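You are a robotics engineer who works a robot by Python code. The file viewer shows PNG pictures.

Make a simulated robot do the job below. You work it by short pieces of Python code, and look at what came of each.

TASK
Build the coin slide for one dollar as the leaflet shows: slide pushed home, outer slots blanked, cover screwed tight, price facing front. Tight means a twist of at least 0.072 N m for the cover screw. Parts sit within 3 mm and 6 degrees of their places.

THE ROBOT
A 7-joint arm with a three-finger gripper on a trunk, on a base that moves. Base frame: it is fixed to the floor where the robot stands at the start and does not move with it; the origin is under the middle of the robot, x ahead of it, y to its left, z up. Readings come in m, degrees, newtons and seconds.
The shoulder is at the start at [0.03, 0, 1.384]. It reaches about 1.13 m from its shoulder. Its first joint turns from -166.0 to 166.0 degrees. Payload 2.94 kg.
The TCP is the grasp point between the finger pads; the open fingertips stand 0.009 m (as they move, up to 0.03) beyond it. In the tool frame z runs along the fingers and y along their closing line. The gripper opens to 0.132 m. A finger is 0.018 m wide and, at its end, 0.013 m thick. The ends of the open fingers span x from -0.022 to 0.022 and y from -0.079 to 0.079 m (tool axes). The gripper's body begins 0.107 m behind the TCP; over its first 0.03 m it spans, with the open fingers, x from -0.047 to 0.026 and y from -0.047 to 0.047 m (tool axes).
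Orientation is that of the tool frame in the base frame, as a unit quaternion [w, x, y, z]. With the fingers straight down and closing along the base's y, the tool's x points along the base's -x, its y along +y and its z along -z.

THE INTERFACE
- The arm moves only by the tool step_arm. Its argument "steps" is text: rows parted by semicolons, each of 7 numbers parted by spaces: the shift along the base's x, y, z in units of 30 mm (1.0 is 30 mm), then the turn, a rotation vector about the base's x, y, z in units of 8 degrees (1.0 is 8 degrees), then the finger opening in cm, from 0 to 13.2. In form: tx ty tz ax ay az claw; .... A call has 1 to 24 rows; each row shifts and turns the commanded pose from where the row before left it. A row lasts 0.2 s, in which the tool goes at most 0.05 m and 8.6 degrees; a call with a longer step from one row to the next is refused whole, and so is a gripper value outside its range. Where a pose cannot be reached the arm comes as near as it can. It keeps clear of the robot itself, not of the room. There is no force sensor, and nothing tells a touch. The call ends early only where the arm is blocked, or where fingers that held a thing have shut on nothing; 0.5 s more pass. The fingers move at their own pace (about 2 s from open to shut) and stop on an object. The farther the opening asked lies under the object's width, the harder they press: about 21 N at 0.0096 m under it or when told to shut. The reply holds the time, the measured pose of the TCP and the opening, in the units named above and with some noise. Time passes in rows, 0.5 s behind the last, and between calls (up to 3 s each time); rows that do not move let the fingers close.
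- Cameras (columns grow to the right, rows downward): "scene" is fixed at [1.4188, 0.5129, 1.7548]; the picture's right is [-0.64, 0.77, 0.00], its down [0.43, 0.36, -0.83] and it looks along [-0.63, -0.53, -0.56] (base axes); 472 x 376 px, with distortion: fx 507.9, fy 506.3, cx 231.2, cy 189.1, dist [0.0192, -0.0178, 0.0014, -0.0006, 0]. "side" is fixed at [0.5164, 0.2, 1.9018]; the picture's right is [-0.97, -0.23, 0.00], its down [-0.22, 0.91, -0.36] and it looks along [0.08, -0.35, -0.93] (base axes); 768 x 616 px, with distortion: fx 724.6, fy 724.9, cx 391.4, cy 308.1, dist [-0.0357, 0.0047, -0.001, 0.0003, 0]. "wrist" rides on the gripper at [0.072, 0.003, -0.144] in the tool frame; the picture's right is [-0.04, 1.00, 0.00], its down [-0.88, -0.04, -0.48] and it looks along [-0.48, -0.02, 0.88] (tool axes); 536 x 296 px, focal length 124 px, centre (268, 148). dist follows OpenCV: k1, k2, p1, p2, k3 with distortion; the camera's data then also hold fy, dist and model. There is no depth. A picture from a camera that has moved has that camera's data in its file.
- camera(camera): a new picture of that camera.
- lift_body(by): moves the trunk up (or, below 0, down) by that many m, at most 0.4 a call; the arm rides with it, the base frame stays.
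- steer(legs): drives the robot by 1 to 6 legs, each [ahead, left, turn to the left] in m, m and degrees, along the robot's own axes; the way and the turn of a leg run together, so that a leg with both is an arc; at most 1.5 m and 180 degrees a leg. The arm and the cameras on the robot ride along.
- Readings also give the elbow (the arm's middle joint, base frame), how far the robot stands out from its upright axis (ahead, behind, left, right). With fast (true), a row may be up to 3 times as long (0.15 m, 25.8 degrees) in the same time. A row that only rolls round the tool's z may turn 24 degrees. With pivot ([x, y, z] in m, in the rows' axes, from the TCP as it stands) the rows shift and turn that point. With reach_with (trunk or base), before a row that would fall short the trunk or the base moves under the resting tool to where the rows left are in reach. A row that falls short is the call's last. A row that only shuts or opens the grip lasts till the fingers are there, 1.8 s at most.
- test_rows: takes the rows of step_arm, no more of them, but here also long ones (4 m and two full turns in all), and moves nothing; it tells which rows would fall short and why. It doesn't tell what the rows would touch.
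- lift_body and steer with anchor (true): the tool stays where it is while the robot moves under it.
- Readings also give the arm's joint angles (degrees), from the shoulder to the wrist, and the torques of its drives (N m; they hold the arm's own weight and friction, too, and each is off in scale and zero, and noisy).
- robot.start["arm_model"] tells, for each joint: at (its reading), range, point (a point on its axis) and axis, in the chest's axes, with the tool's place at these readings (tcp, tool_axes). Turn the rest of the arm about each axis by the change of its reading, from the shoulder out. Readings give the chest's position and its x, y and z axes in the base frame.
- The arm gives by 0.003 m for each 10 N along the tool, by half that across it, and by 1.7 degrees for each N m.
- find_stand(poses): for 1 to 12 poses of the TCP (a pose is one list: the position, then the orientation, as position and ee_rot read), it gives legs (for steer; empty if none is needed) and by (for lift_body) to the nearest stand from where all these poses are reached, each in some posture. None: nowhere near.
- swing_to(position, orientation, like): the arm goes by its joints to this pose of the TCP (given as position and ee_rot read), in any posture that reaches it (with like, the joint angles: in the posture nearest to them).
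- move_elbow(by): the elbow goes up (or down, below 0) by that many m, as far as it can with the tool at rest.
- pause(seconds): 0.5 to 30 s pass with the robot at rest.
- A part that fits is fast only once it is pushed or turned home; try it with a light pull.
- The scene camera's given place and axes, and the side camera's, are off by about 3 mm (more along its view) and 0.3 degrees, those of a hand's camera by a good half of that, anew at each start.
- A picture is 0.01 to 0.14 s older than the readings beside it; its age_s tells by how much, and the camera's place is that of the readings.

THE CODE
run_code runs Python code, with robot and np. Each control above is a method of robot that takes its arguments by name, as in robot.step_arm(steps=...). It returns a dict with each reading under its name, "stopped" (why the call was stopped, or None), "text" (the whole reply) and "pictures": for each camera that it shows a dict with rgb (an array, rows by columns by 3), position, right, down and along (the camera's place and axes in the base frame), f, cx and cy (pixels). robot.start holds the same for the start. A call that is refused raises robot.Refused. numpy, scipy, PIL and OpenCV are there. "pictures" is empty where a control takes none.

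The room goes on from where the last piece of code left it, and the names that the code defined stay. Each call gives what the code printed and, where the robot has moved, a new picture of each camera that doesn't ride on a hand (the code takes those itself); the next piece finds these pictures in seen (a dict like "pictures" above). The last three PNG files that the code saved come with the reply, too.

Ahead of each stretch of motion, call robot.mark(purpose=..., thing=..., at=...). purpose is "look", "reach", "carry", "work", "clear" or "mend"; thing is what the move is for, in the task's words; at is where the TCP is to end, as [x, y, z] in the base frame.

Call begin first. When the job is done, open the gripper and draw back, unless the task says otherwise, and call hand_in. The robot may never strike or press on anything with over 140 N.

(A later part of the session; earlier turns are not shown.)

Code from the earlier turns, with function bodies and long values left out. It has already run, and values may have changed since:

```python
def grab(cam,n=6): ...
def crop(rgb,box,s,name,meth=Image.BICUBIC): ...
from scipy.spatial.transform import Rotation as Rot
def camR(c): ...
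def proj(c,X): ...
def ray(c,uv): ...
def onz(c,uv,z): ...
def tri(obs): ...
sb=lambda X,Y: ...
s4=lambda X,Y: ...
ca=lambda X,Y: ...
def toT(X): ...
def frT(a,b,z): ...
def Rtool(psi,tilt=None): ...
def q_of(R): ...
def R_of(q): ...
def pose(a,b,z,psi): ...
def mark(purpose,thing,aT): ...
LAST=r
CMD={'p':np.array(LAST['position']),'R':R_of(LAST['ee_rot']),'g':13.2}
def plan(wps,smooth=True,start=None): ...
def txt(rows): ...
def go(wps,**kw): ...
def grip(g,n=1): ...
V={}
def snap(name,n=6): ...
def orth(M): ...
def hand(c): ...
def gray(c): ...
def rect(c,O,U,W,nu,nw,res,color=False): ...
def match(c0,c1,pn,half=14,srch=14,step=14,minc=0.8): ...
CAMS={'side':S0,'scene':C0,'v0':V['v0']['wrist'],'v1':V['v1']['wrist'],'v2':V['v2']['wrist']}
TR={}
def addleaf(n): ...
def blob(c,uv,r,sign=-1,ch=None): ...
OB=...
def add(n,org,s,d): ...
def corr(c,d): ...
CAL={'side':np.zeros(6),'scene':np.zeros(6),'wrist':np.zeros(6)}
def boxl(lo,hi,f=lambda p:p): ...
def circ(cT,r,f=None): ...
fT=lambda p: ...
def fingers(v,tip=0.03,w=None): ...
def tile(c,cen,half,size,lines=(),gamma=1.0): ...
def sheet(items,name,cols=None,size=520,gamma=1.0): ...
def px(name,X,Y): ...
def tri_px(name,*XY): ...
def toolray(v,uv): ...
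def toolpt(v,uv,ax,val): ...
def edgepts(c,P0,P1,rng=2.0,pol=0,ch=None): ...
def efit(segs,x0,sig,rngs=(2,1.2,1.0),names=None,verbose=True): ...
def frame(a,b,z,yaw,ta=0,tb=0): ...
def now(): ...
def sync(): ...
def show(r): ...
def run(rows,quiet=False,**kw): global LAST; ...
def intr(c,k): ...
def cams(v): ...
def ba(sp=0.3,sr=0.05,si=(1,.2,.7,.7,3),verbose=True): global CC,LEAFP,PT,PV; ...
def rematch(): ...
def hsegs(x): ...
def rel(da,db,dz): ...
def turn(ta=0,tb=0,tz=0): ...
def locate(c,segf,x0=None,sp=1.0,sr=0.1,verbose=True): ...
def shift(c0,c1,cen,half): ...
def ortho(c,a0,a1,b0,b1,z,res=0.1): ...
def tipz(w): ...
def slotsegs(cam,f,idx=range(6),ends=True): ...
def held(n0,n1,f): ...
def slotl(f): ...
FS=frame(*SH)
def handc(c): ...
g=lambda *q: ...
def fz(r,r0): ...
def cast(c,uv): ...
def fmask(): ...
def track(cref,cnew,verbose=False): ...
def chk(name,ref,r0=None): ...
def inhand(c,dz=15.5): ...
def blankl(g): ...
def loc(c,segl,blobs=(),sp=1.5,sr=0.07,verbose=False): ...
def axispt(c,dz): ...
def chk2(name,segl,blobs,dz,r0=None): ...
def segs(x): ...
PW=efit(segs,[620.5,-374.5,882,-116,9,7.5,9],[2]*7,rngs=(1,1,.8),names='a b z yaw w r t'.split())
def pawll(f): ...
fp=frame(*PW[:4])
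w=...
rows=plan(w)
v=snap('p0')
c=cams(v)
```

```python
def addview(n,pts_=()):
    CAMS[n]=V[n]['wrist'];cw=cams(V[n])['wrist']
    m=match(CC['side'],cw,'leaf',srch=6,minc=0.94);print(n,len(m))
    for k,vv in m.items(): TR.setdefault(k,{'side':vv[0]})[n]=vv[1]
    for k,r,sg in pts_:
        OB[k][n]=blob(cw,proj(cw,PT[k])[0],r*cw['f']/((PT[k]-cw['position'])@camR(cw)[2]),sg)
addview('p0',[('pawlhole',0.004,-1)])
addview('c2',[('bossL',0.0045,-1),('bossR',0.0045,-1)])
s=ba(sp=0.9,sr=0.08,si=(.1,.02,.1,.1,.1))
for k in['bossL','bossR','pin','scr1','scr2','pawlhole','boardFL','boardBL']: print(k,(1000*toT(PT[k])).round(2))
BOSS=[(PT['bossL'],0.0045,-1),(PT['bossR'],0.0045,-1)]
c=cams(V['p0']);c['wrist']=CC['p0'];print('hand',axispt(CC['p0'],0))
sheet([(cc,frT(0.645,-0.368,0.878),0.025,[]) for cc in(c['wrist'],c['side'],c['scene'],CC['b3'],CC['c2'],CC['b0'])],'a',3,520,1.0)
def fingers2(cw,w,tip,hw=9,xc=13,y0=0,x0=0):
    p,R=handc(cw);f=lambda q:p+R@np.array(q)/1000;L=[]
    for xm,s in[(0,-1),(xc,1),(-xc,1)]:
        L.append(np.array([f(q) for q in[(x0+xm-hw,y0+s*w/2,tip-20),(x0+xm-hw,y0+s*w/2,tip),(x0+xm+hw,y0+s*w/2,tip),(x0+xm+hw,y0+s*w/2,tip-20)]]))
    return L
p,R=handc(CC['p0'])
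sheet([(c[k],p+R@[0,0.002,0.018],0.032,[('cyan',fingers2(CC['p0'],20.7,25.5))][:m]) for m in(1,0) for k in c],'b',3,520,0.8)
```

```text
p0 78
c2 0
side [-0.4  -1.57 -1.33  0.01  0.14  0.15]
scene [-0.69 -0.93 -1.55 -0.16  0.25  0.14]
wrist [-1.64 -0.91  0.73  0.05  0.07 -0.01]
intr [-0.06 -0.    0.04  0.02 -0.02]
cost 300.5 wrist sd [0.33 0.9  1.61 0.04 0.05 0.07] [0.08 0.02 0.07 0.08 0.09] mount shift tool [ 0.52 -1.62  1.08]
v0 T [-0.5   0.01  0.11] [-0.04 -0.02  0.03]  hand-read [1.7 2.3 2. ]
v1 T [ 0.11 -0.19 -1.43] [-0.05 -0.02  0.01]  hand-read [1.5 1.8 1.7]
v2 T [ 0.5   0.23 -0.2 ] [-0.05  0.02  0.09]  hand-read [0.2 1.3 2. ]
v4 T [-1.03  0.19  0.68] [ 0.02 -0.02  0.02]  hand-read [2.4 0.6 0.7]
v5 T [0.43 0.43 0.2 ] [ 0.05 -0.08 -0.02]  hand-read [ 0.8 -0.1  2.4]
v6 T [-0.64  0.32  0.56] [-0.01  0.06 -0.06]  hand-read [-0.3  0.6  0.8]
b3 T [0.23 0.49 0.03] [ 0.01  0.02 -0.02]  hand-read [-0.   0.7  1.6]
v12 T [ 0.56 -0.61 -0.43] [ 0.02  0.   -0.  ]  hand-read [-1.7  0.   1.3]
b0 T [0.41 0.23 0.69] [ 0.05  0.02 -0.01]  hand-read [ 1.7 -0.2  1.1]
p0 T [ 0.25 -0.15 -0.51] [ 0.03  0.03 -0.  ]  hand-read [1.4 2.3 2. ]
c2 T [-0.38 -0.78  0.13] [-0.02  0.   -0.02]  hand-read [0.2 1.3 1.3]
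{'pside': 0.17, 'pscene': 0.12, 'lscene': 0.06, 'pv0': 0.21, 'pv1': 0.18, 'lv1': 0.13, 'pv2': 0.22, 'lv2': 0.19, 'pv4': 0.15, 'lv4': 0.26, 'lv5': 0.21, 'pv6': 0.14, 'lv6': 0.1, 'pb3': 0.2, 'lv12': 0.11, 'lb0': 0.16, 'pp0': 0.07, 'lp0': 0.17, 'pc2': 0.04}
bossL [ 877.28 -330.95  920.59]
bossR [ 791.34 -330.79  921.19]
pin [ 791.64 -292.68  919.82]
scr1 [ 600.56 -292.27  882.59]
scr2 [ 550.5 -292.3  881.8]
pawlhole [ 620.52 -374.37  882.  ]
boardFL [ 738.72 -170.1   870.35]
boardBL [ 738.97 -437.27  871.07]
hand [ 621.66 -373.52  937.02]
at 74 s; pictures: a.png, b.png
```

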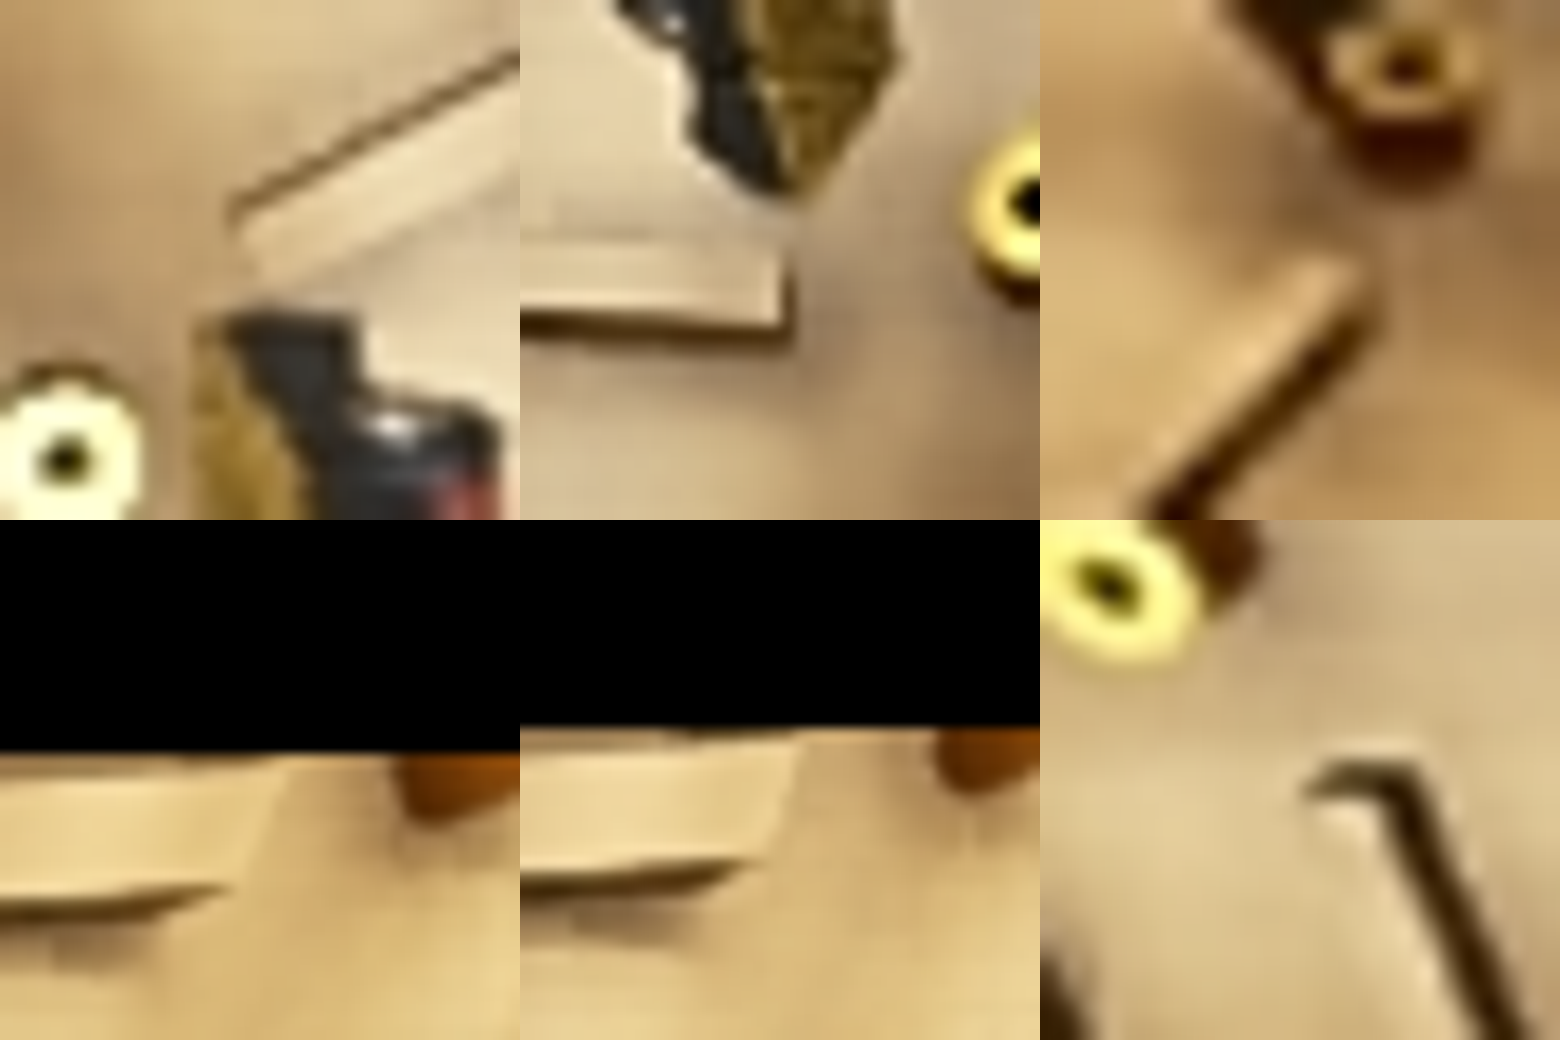

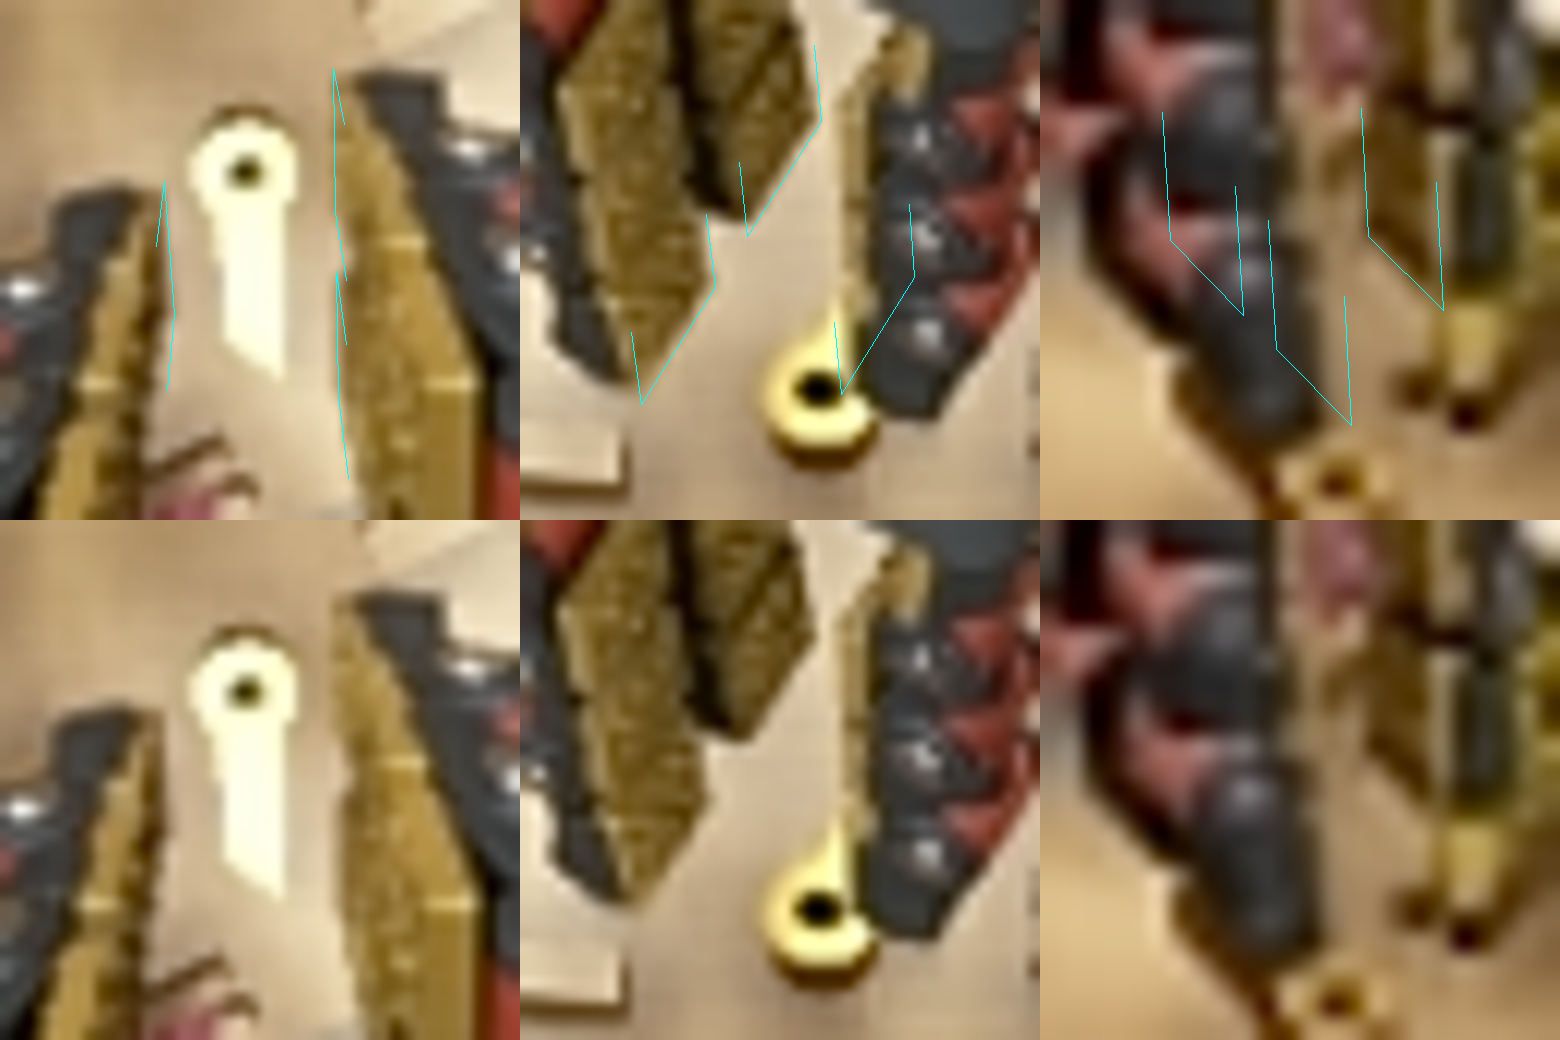

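```python
print(tri_px('a',(237,230),(778,322),(1365,292),(1378,795)))
print(tri_px('a',(265,290),(780,250),(1303,795),(1320,255)))
print(tri_px('a',(228,205),(793,345),(1412,765)))
def segs(x):
    f=frame(*x[:4]);w=x[4]/2;S=[];k=x[6]/100
    for n in('side','v1','b0','p0'):
        c=CC[n];S+=[(c,f(9,w,9*k),f(29,w,29*k)),(c,f(9,-w,9*k),f(23,-w,23*k)),(c,f(x[7]-1,w-1,32*k),f(x[8]+1,-w+1,26*k))]
        for t in np.radians([70,110,145,180,215,250,290]):
            m=np.array([np.cos(t),np.sin(t),k*np.cos(t)])*x[5];d=np.array([-np.sin(t),np.cos(t),0])
            S.append((c,f(m-d),f(m+d)))
    S+=[(CC['v2'],f(10,w,10*k),f(28,w,28*k))]
    return S
PW=efit(segs,[620.5,-374.5,882,-116,9,7.5,0,33,25],[2,2,2,2,2,2,10,2,2],rngs=(1,1,.8),names='a b z yaw w r slope l1 l2'.split());fp=frame(*PW[:4])
```

```text
(array([ 0.6456, -0.3631,  0.8774]), [array([ 0.5, -0.4]), array([0.2, 0.2]), array([ 0.1, -0. ]), array([-0.5, -0.1])])
(array([ 0.6452, -0.3691,  0.8789]), [array([ 0.3, -0.2]), array([0.6, 0.7]), array([-0.4,  0.2]), array([-0.2,  0. ])])
(array([ 0.6449, -0.362 ,  0.8732]), [array([0.1, 0.1]), array([-0.1,  0.5]), array([-0.4, -0.1])])
a=620.61(0.10)  b=-374.69(0.19)  z=881.66(0.25)  yaw=-115.27(0.47)  w=9.39(0.18)  r=7.44(0.10)  slope=-0.33(1.61)  l1=33.85(0.61)  l2=25.82(0.58)
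  res [(5, 0.05), (4, 0.07), (2, -0.04), (2, -0.11), (2, 0.03), (2, -0.06), (2, -0.03), (2, -0.08), (2, 0.25), (2, 0.3), (4, 0.34), (2, 0.02), (2, 0.13), (2, -0.4), (2, -0.38), (2, -0.06), (2, 0.12), (2, 0.16), (2, -0.09), (2, -0.1), (6, -0.02), (4, -0.15), (2, -0.17), (1, -0.03), (2, -0.02), (2, 0.24), (2, -0.08), (2, -0.11), (2, -0.03), (2, 0.22), (5, -0.2), (3, 0.04), (2, 0.51), (2, 0.24), (2, 0.23), (2, 0.13), (2, -0.11), (2, 0.04), (2, -0.24), (2, -0.27), (4, 0.16)]
at 74 s; pictures: none, as the robot has not moved
```

```python
mark('reach','pawl',(0.6203,-0.3744,0.9025))
go([(rel(-1.36,-0.9,-22),turn(0,0,4.3),1.77,0.008),(rel(-1.36,-0.9,-29),None,1.77,0.004)])
def chk3(name,ref):
    v=snap(name,4);c=track(ref,cams(v)['wrist'],True);v['cw']=c;p,R=handc(c)
    print('   TRUE hand',axispt(c,0),'true-cmd',(axispt(c,0)-1000*toT(CMD['p'])).round(2));return c
cp1=chk3('p1',CC['p0'])
def intool(c,X): p,R=handc(c);return (1000*R.T@(X-p)).round(2)
def seen_at(c,X,r,sg=-1): return onz(c,blob(c,proj(c,X)[0],r*c['f']/((X-c['position'])@camR(c)[2]),sg),X[2])
print('hole in tool',intool(cp1,seen_at(cp1,fp(0,0,0),0.004)))
c=cams(V['p1']);c['wrist']=cp1
sheet([(c[k],fp(0,4,3),0.04,[('lime',pawll(fp)),('cyan',fingers2(cp1,17.7,25))][:m]) for m in(2,0) for k in c],'a',3,520,0.8)
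```

```text
t 75.3 hand [ 619.43 -373.98  907.98] psi -111.77 zaxis [-0.0036  0.0005 -1.    ] w 0.0179 stop None
   q [18.8 35.2 40.9 95.6 -0.4  8.2 83. ] tau [  1.07 -24.72 -15.57  -3.22   0.28  -0.06  -0.06]
   hand-cmd mm [-0.71  0.42 -1.02] deg [ 0.03  0.21 -0.17]  hand-read [0.8 1.5 1. ]
track 170 med 0.38
   TRUE hand [ 619.01 -373.56  908.09] true-cmd [-1.13  0.84 -0.91]
hole in tool [-0.31  1.78 26.42]
at 75 s; pictures: scene, side, a.png
```

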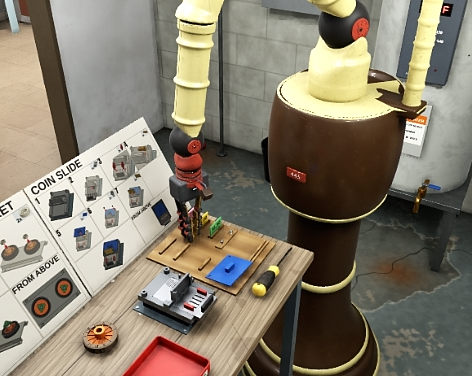

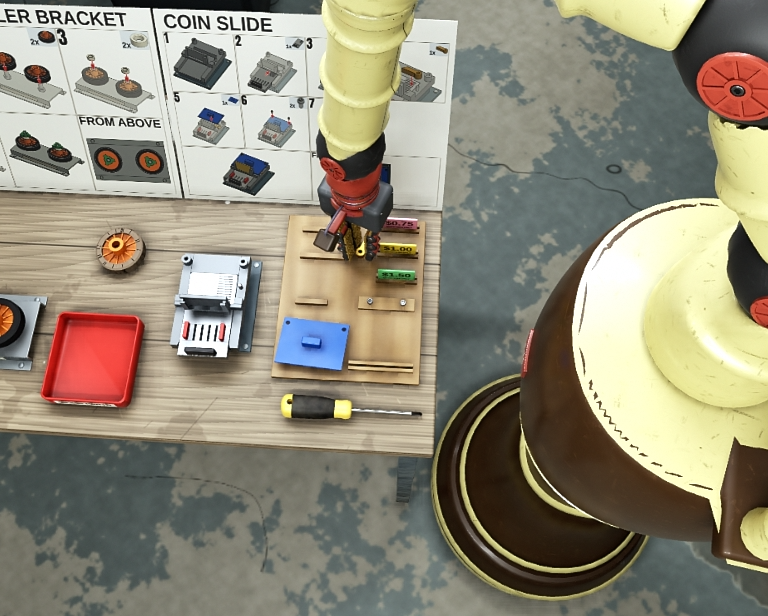

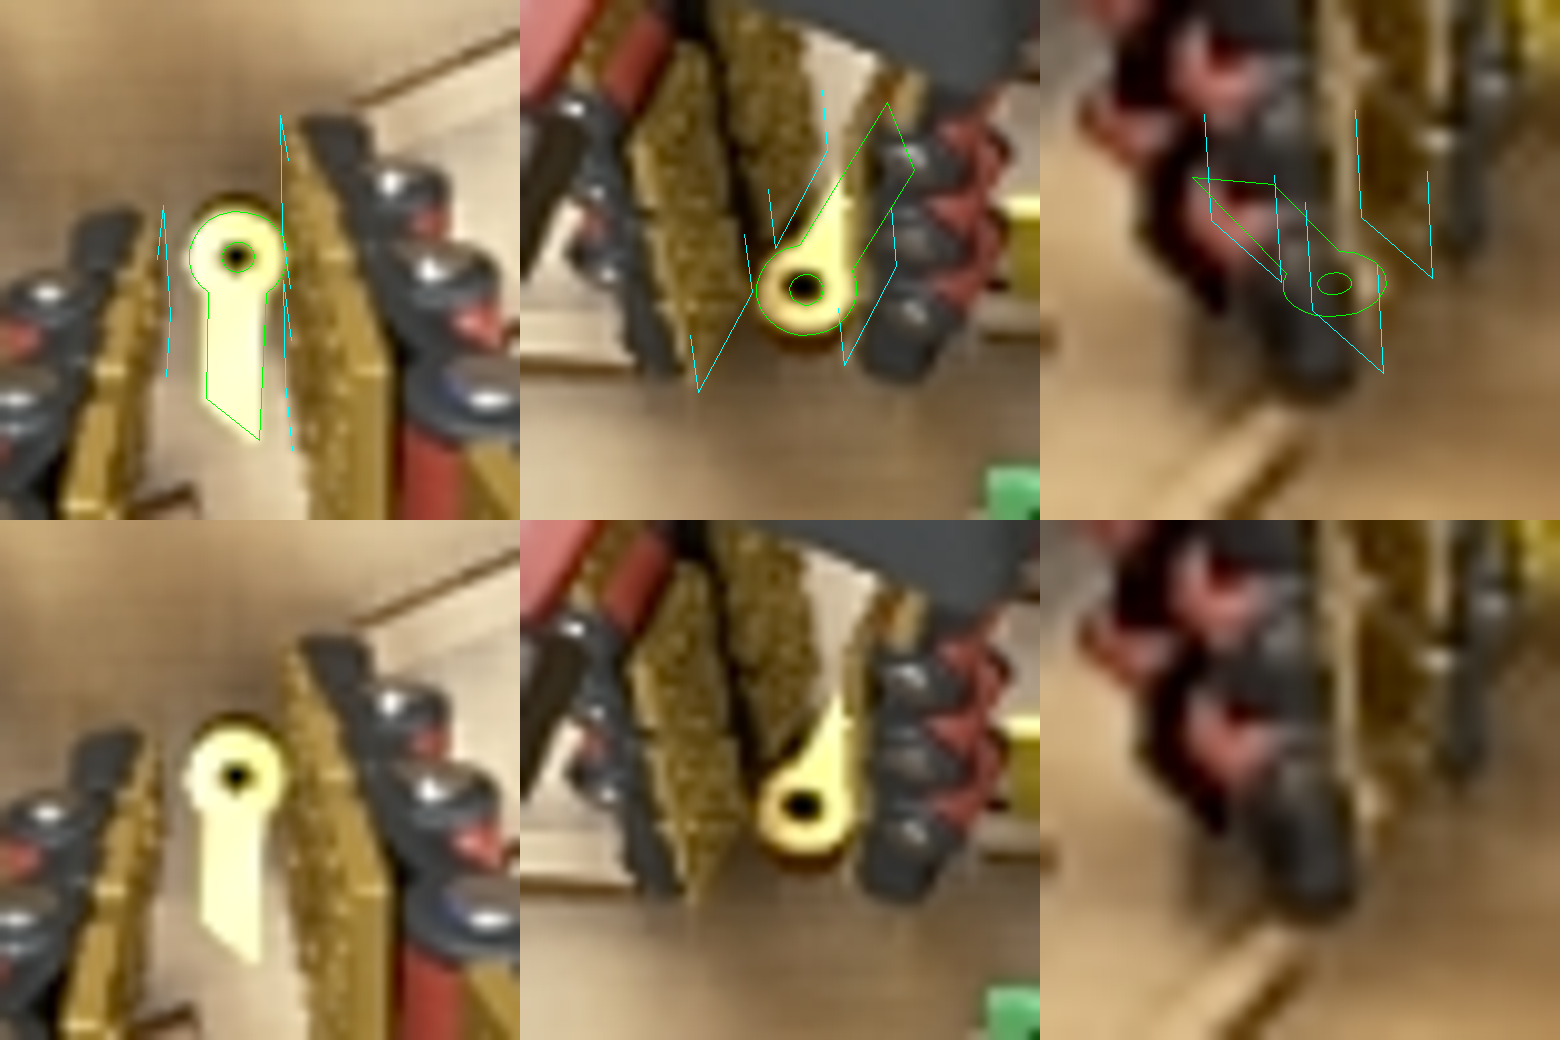

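```python
r0=dict(LAST)
r=go([(rel(0.73,-0.6,-5.8),None,1.77,0.002)]);print('F',fz(r,r0))
grip(0)
cp2=chk3('p2',cp1)
print('hole in tool',intool(cp2,seen_at(cp2,fp(0,0,0),0.004)), 'side',1000*toT(seen_at(cams(V['p2'])['side'],fp(0,0,0),0.0035)),1000*toT(seen_at(cams(V['p1'])['side'],fp(0,0,0),0.0035)))
c=cams(V['p2']);c['wrist']=cp2
sheet([(c[k],fp(0,4,3),0.04,[('lime',pawll(fp)),('cyan',fingers2(cp2,1000*LAST['gripper_width'],24.7))][:m]) for m in(2,0) for k in c],'a',3,520,0.8)
```

```text
t 76.3 hand [ 619.29 -375.83  904.33] psi -111.63 zaxis [-0.0005  0.0012 -1.    ] w 0.0176 stop None
   q [18.9 35.7 40.9 95.2  0.4  8.  82. ] tau [  1.59 -21.22 -12.75  -2.21  -0.07  -0.01   0.12]
   hand-cmd mm [-1.58 -0.83  1.13] deg [ 0.07  0.03 -0.03]  hand-read [0.3 1.8 1.5]
F 7.954849529192913
t 77.3 hand [ 618.44 -375.1   901.51] psi -111.76 zaxis [-0.0022  0.0039 -1.    ] w 0.0123 stop None
   q [19.  35.9 41.  95.1  1.   7.9 81.4] tau [  0.88 -23.25 -14.76  -2.38   0.17  -0.08  -0.06]
   hand-cmd mm [-2.43 -0.1  -1.69] deg [ 0.22  0.13 -0.16]  hand-read [0.5 1.9 1.8]
track 193 med 0.12
   TRUE hand [ 618.88 -374.53  902.84] true-cmd [-1.99  0.47 -0.36]
hole in tool [-0.07  0.57 21.17] side [ 619.9291 -375.4448  881.6622] [ 621.2675 -375.2498  881.6622]
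at 77 s; pictures: scene, side, a.png
```

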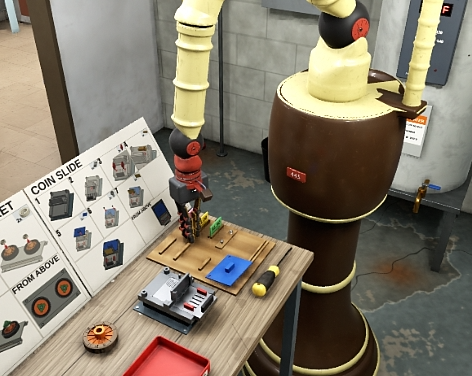

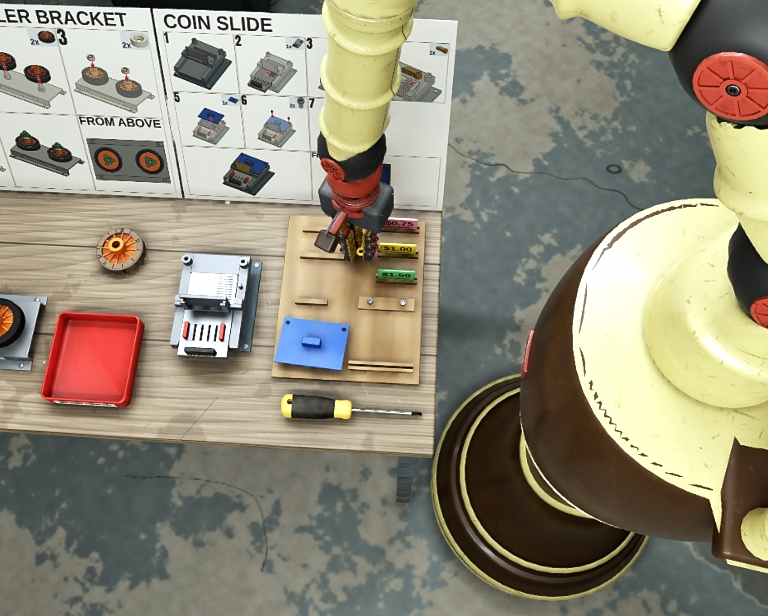

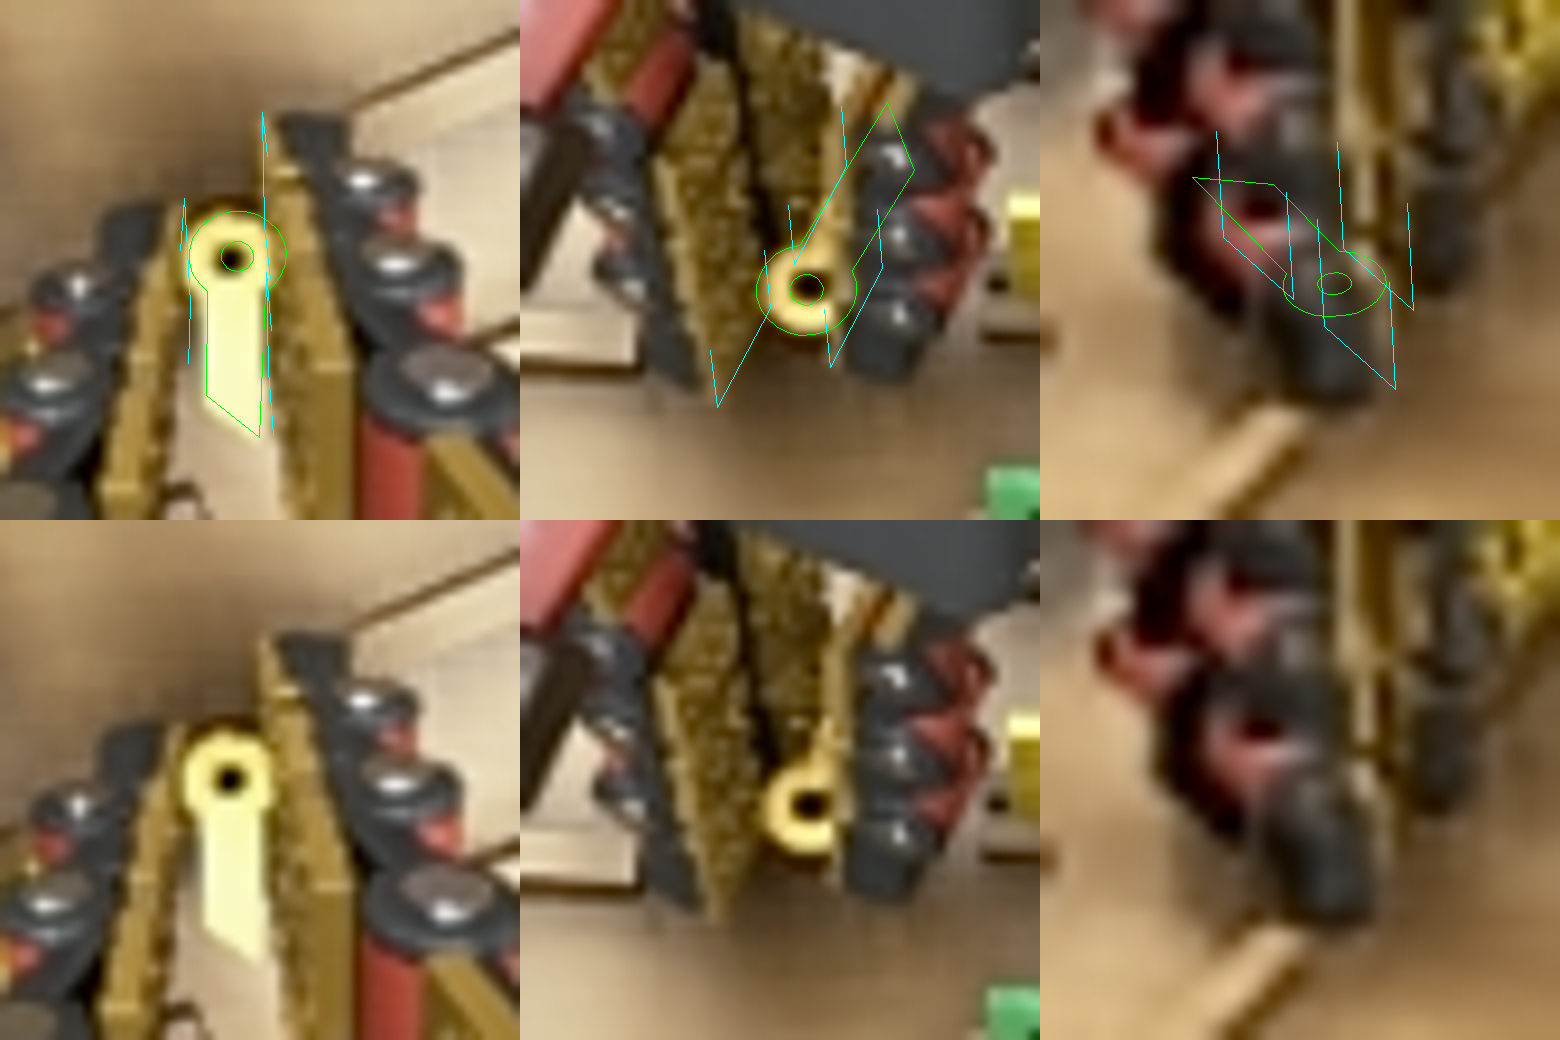

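```python
mark('carry','pawl',(0.7916,-0.2933,0.942))
go([(rel(0,0,14),None,0,0.006),(rel(6,3,42),turn(0,0,6),0,0.014),((0.77,-0.303,0.968),Rtool(-8),0,0.025),((0.7925,-0.2925,0.958),Rtool(2.8),0,0.01)])
FS=frame(834.45,-184.7,909.3,180.05);H=frame(834.3,-330.9,909.1,0)
HE=[(H(-49.85,10,0),H(-49.85,50,0)),(H(-49.85,82,0),H(-49.85,128,0)),(H(-30,-6.6,0),H(30,-6.6,0))]+[s[1:] for s in slotsegs(None,FS,[1,2,3])]
cp3,F=chk2('p3',HE,BOSS,32.6)
p,R=handc(cp3);X=seen_at(cp3,p+R@[0,0.0005,0.0212],0.004);print('hole in tool',intool(cp3,X),'T',1000*toT(X))
fq=frame(*(1000*toT(X)),0)
pinl=circ(toT(PT['pin']),0.002)+circ(toT(PT['pin'])-[0,0,0.0106],0.002)
c=cams(V['p3']);c['wrist']=cp3
sheet([(c[k],fq(5,0,-5),0.04,[('lime',pawll(fq)),('red',pinl)][:m]) for m in(2,0) for k in c],'a',3,520,0.8)
crop(cp3['rgb'],(120,0,420,220),5,'b.png')
```

```text
t 82.6 hand [ 792.7  -292.87  957.43] psi 2.56 zaxis [ 0.006   0.0044 -1.    ] w 0.0123 stop None
   q [  3.8  40.2  32.1  82.1   0.9  25.1 -17.6] tau [  0.69 -29.44 -19.4   -5.77   0.22  -0.02  -0.03]
   hand-cmd mm [ 0.2  -0.37 -0.57] deg [ 0.25 -0.34 -0.24]  hand-read [2.2 0.4 1.4]
   TRUE hand [ 790.94 -292.9   958.51] tip [ 791.12 -292.78  925.91] true-cmd [-1.56 -0.4   0.51] F 0.0
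hole in tool [-0.87 -1.3  21.2 ] T [ 791.9833 -294.0775  937.3135]
at 83 s; pictures: scene, side, a.png, b.png
```

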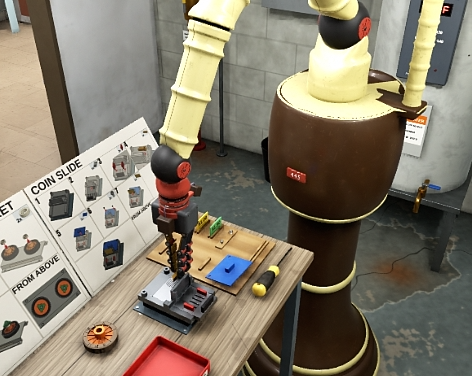

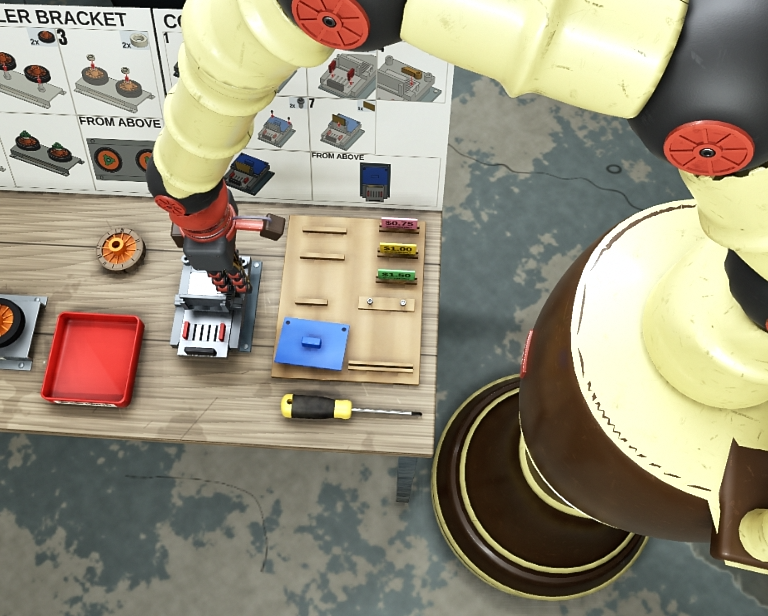

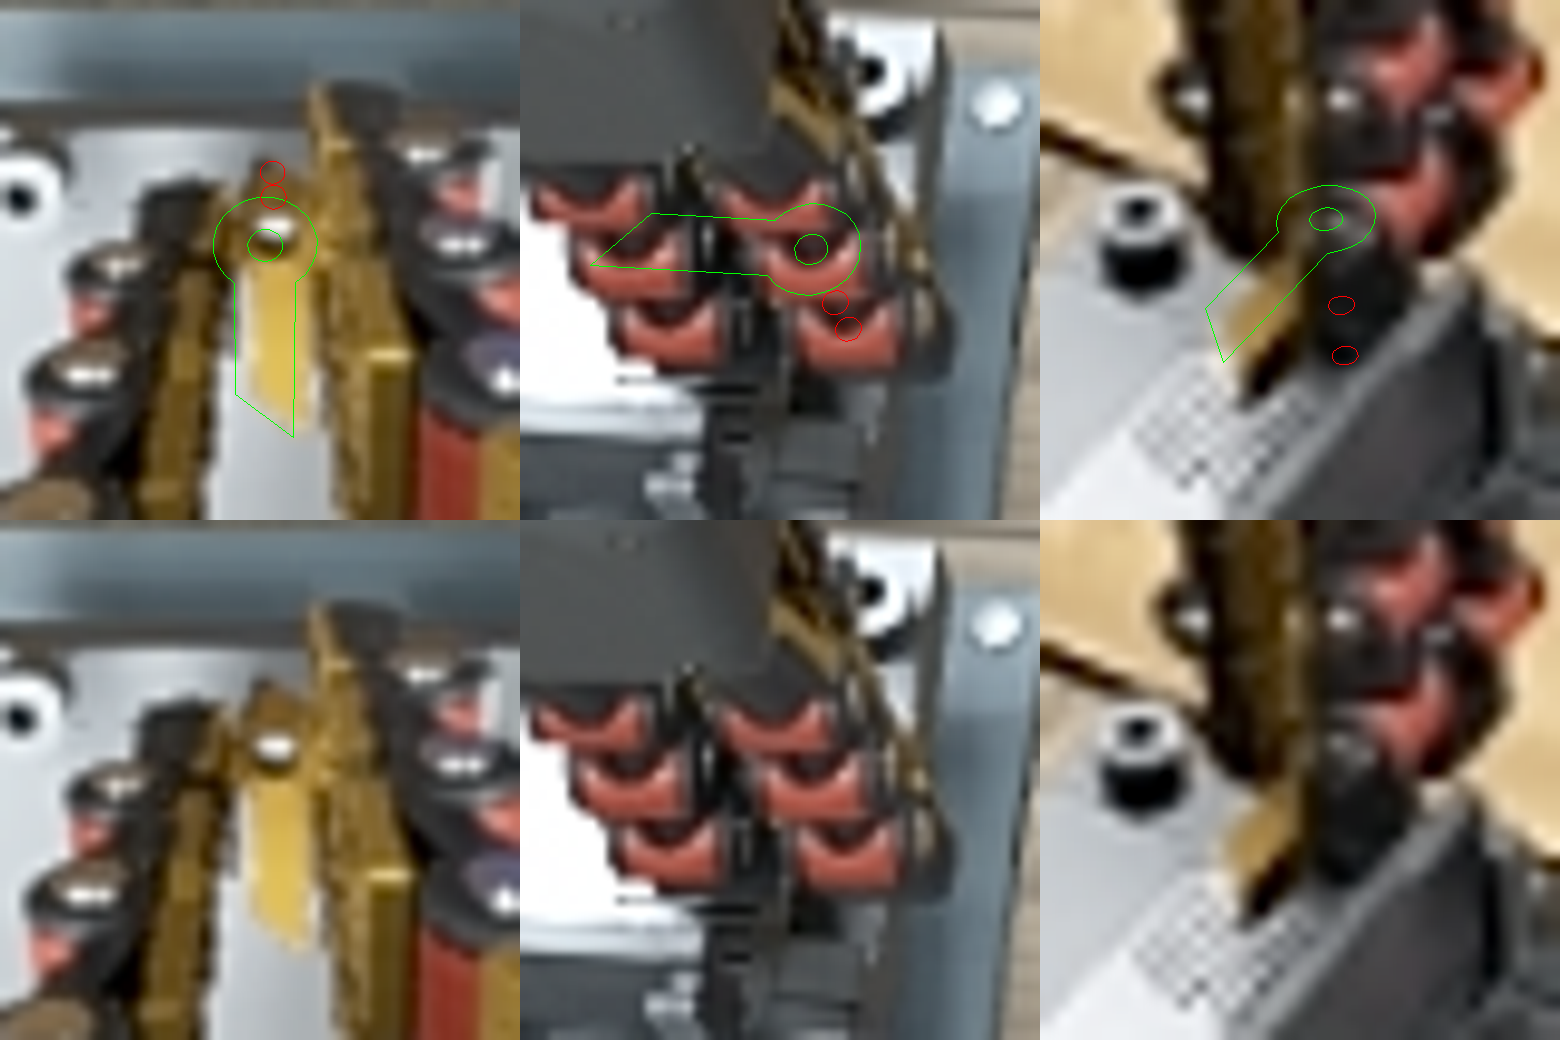

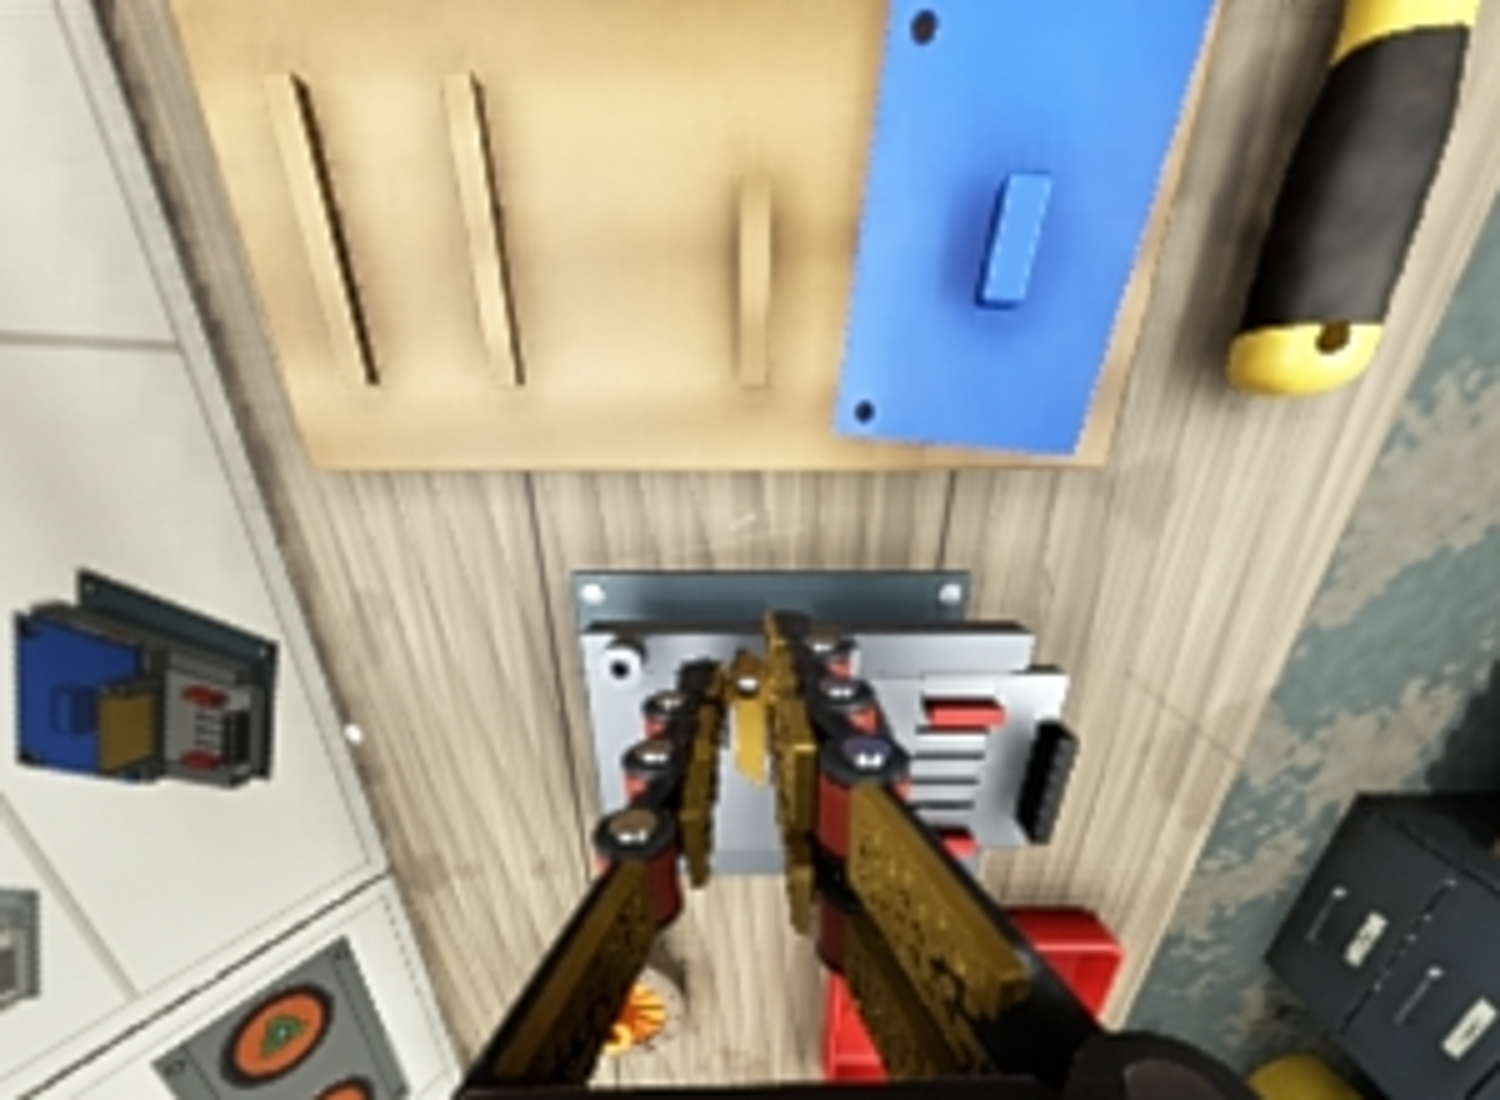

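```python
addview('p3',[('bossR',0.004,-1),('covL',0.0045,-1),('covR',0.0045,-1)])
add('p3',(120,0),5,dict(boltBR=(592,593),boltFR=(950,592),baseBR=(571,571),baseFR=(969,571),covFL=(1076,455),covBL=(836,433),speck=(353,734)))
s=ba(sp=0.9,sr=0.08,si=(.1,.02,.1,.1,.1),verbose=False)
for k in['bossL','bossR','pin','covL','covR','covFL','covBL']: print(k,(1000*toT(PT[k])).round(2),{n:(proj(CC[n],PT[k])[0]-u).round(2).tolist() for n,u in OB[k].items()} if k in('pin','bossR') else '')
BOSS=[(PT['bossL'],0.0045,-1),(PT['bossR'],0.004,-1)]
cp3=CC['p3'];print(axispt(cp3,0),axispt(cp3,31),CAL['wrist'])
print(axispt(loc(cams(V['p3'])['wrist'],HE[:2]+HE[3:],BOSS[1:],verbose=True),31))
def pawl_in(c,x=-0.07,y=0.57,z=21.2,yaw=-2.5):
    p,R=handc(c);Rz=Rot.from_euler('z',yaw,degrees=True)
    def f(*q):
        u=Rz.apply(np.ravel(q));return p+R@np.array([x-u[0],y+u[1],z-u[2]])/1000
    return f
sheet([(cc,pawl_in(cc)(10,0,0),0.028,[('lime',pawll(pawl_in(cc)))][:m]) for m in(1,0) for cc in(cp2,cp3)],'a',2,650,0.8)
```

```text
p3 138
bossL [ 877.41 -331.01  920.42] 
bossR [ 791.43 -330.82  921.09] {'side': [0.09, 0.04], 'scene': [0.03, -0.07], 'v1': [0.08, 0.0], 'v2': [-0.05, 0.16], 'v6': [0.1, 0.07], 'v4': [-0.05, -0.12], 'b3': [-0.02, -0.11], 'c2': [0.01, 0.04], 'p3': [-0.21, -0.22]}
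pin [ 791.72 -292.71  919.73] {'side': [-0.01, 0.28], 'scene': [0.13, -0.07], 'v1': [0.2, -0.04], 'v2': [0.16, 0.43], 'v6': [-0.3, 0.22], 'v4': [0.12, -0.11], 'b3': [-0.2, 0.21]}
covL [ 722.31 -253.75  875.8 ] 
covR [ 636.75 -247.12  877.1 ] 
covFL [ 734.25 -188.88  885.83] 
covBL [ 728.3  -262.95  873.83] 
[ 791.91 -291.73  957.21] [ 792.06 -291.61  926.21] [-1.563  -0.9644  0.7632  0.0249  0.0915  0.0079]
  loc [ 0.88 -1.05 -0.25 -0.01 -0.   -0.01] [0.02, 0.03, None, -0.13, -0.22, -0.07, 0.21, -0.04, 0.02, 0.39, 0.12, -0.11, -0.13, 0.72, -0.08]
[ 791.81 -291.85  926.14]
at 83 s; pictures: a.png
```

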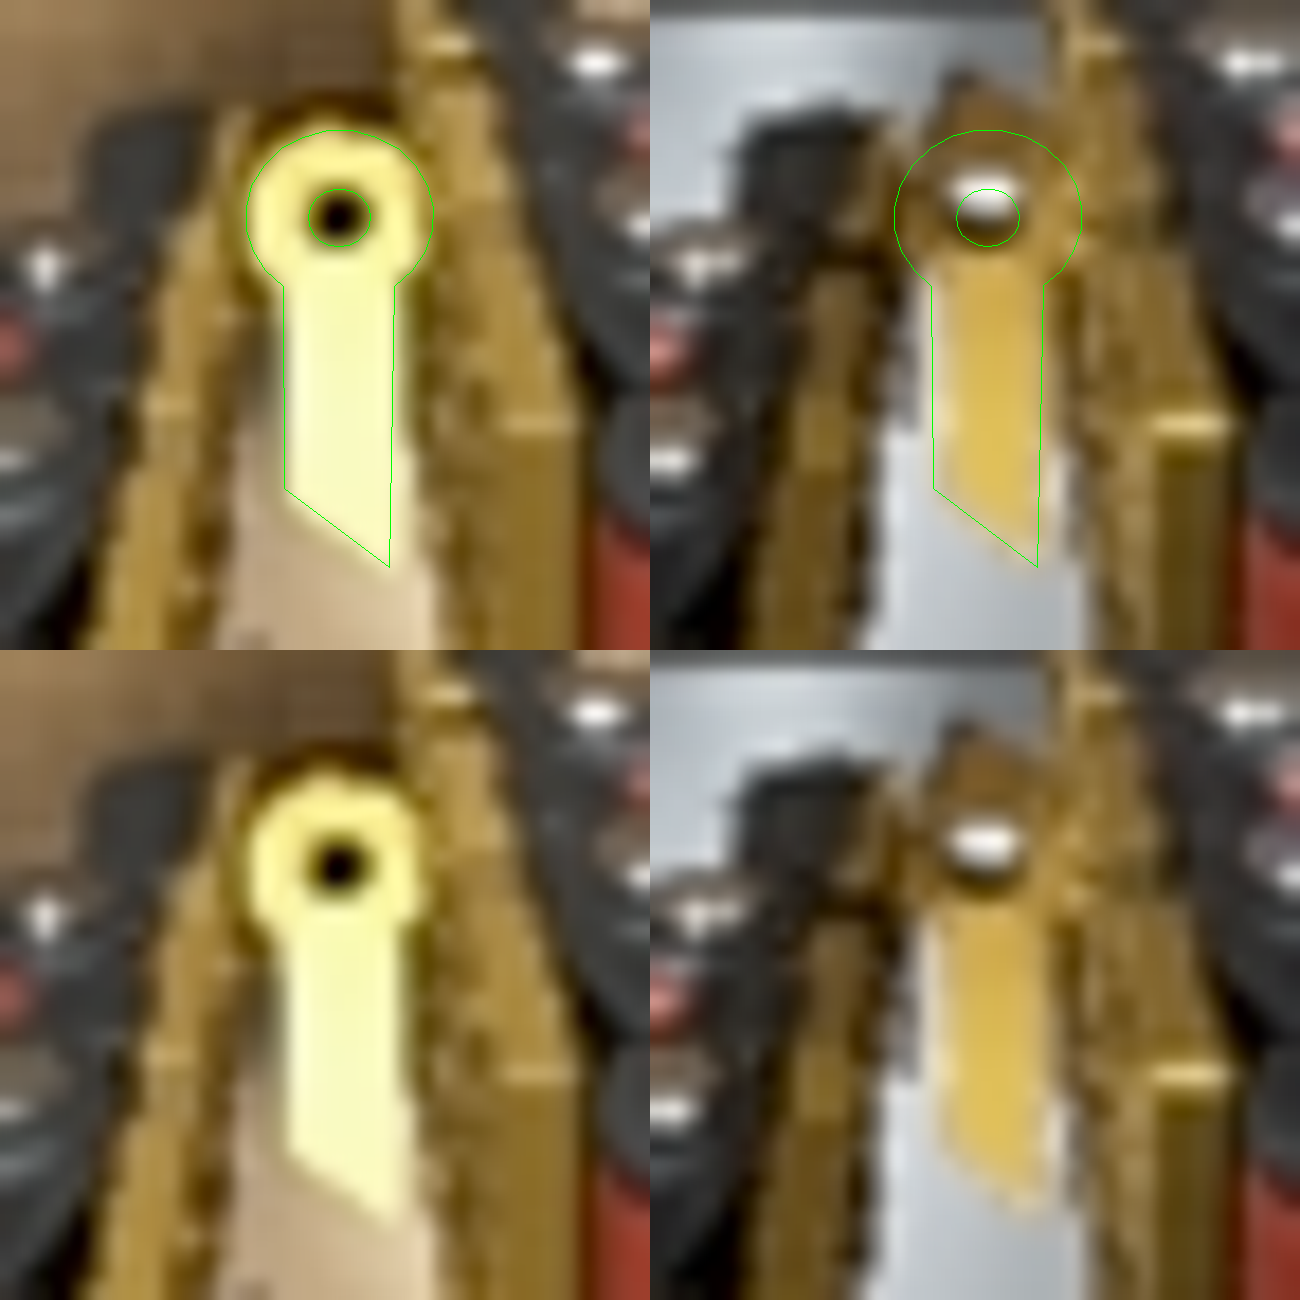

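```python
rp=dict(LAST)
go([(rel(0.1,-1.7,-2.5),turn(-0.2,0,-0.4),0,0.002),(rel(0.1,-1.7,-4),None,0,0.002)])
cp4=chk3('p4',cp3);h=1000*toT(pawl_in(cp4,0.3)(0,0,-10));print('hole bottom',h)
d=np.array([791.6,-292.7])-h[:2];print(d)
d=np.where(abs(d)>0.25,d,0)
if abs(d).max()<1.5:
    r=go([(rel(d[0],d[1],-0.8),None,0,0.002),(rel(d[0],d[1],-6),None,0,0.002)]);print('F',fz(r,rp))
    cp5=chk3('p5',cp3);print('hole bottom',1000*toT(pawl_in(cp5,0.3)(0,0,-10)))
    sheet([(cc,pawl_in(cp5)(10,0,0),0.035,[]) for cc in(cp4,cp5,cams(V['p5'])['scene'])],'a',3,520,0.8)
```

```text
t 83.7 hand [ 793.1  -295.16  953.04] psi 2.20 zaxis [-0.0022  0.0014 -1.    ] w 0.0123 stop None
   q [  3.9  41.   31.9  81.4   0.2  25.4 -16.5] tau [  0.79 -29.58 -19.13  -6.17   0.4   -0.02  -0.02]
   hand-cmd mm [ 0.5  -0.96 -0.96] deg [ 0.28  0.13 -0.2 ]  hand-read [ 1.4  1.6 -0.1]
track 155 med 0.04
   TRUE hand [ 791.9  -294.41  952.75] true-cmd [-0.7  -0.21 -1.25]
hole bottom [ 791.5116 -293.8499  921.5505]
[0.0884 1.1499]
t 84.9 hand [ 791.75 -293.54  947.76] psi 2.11 zaxis [ 0.0022 -0.0003 -1.    ] w 0.0123 stop None
   q [  3.7  41.3  32.2  81.4   0.2  24.7 -16.4] tau [  0.7  -27.69 -17.19  -5.45   0.24   0.6    0.07]
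   hand-cmd mm [-0.85 -0.49 -0.24] deg [ 0.18 -0.13 -0.29]  hand-read [-0.6  0.4  1.1]
F 3.502961671937902
track 150 med 0.08
   TRUE hand [ 791.5  -292.94  947.85] true-cmd [-1.1   0.11 -0.15]
hole bottom [ 791.1484 -292.4166  916.6456]
at 85 s; pictures: scene, side, a.png
```

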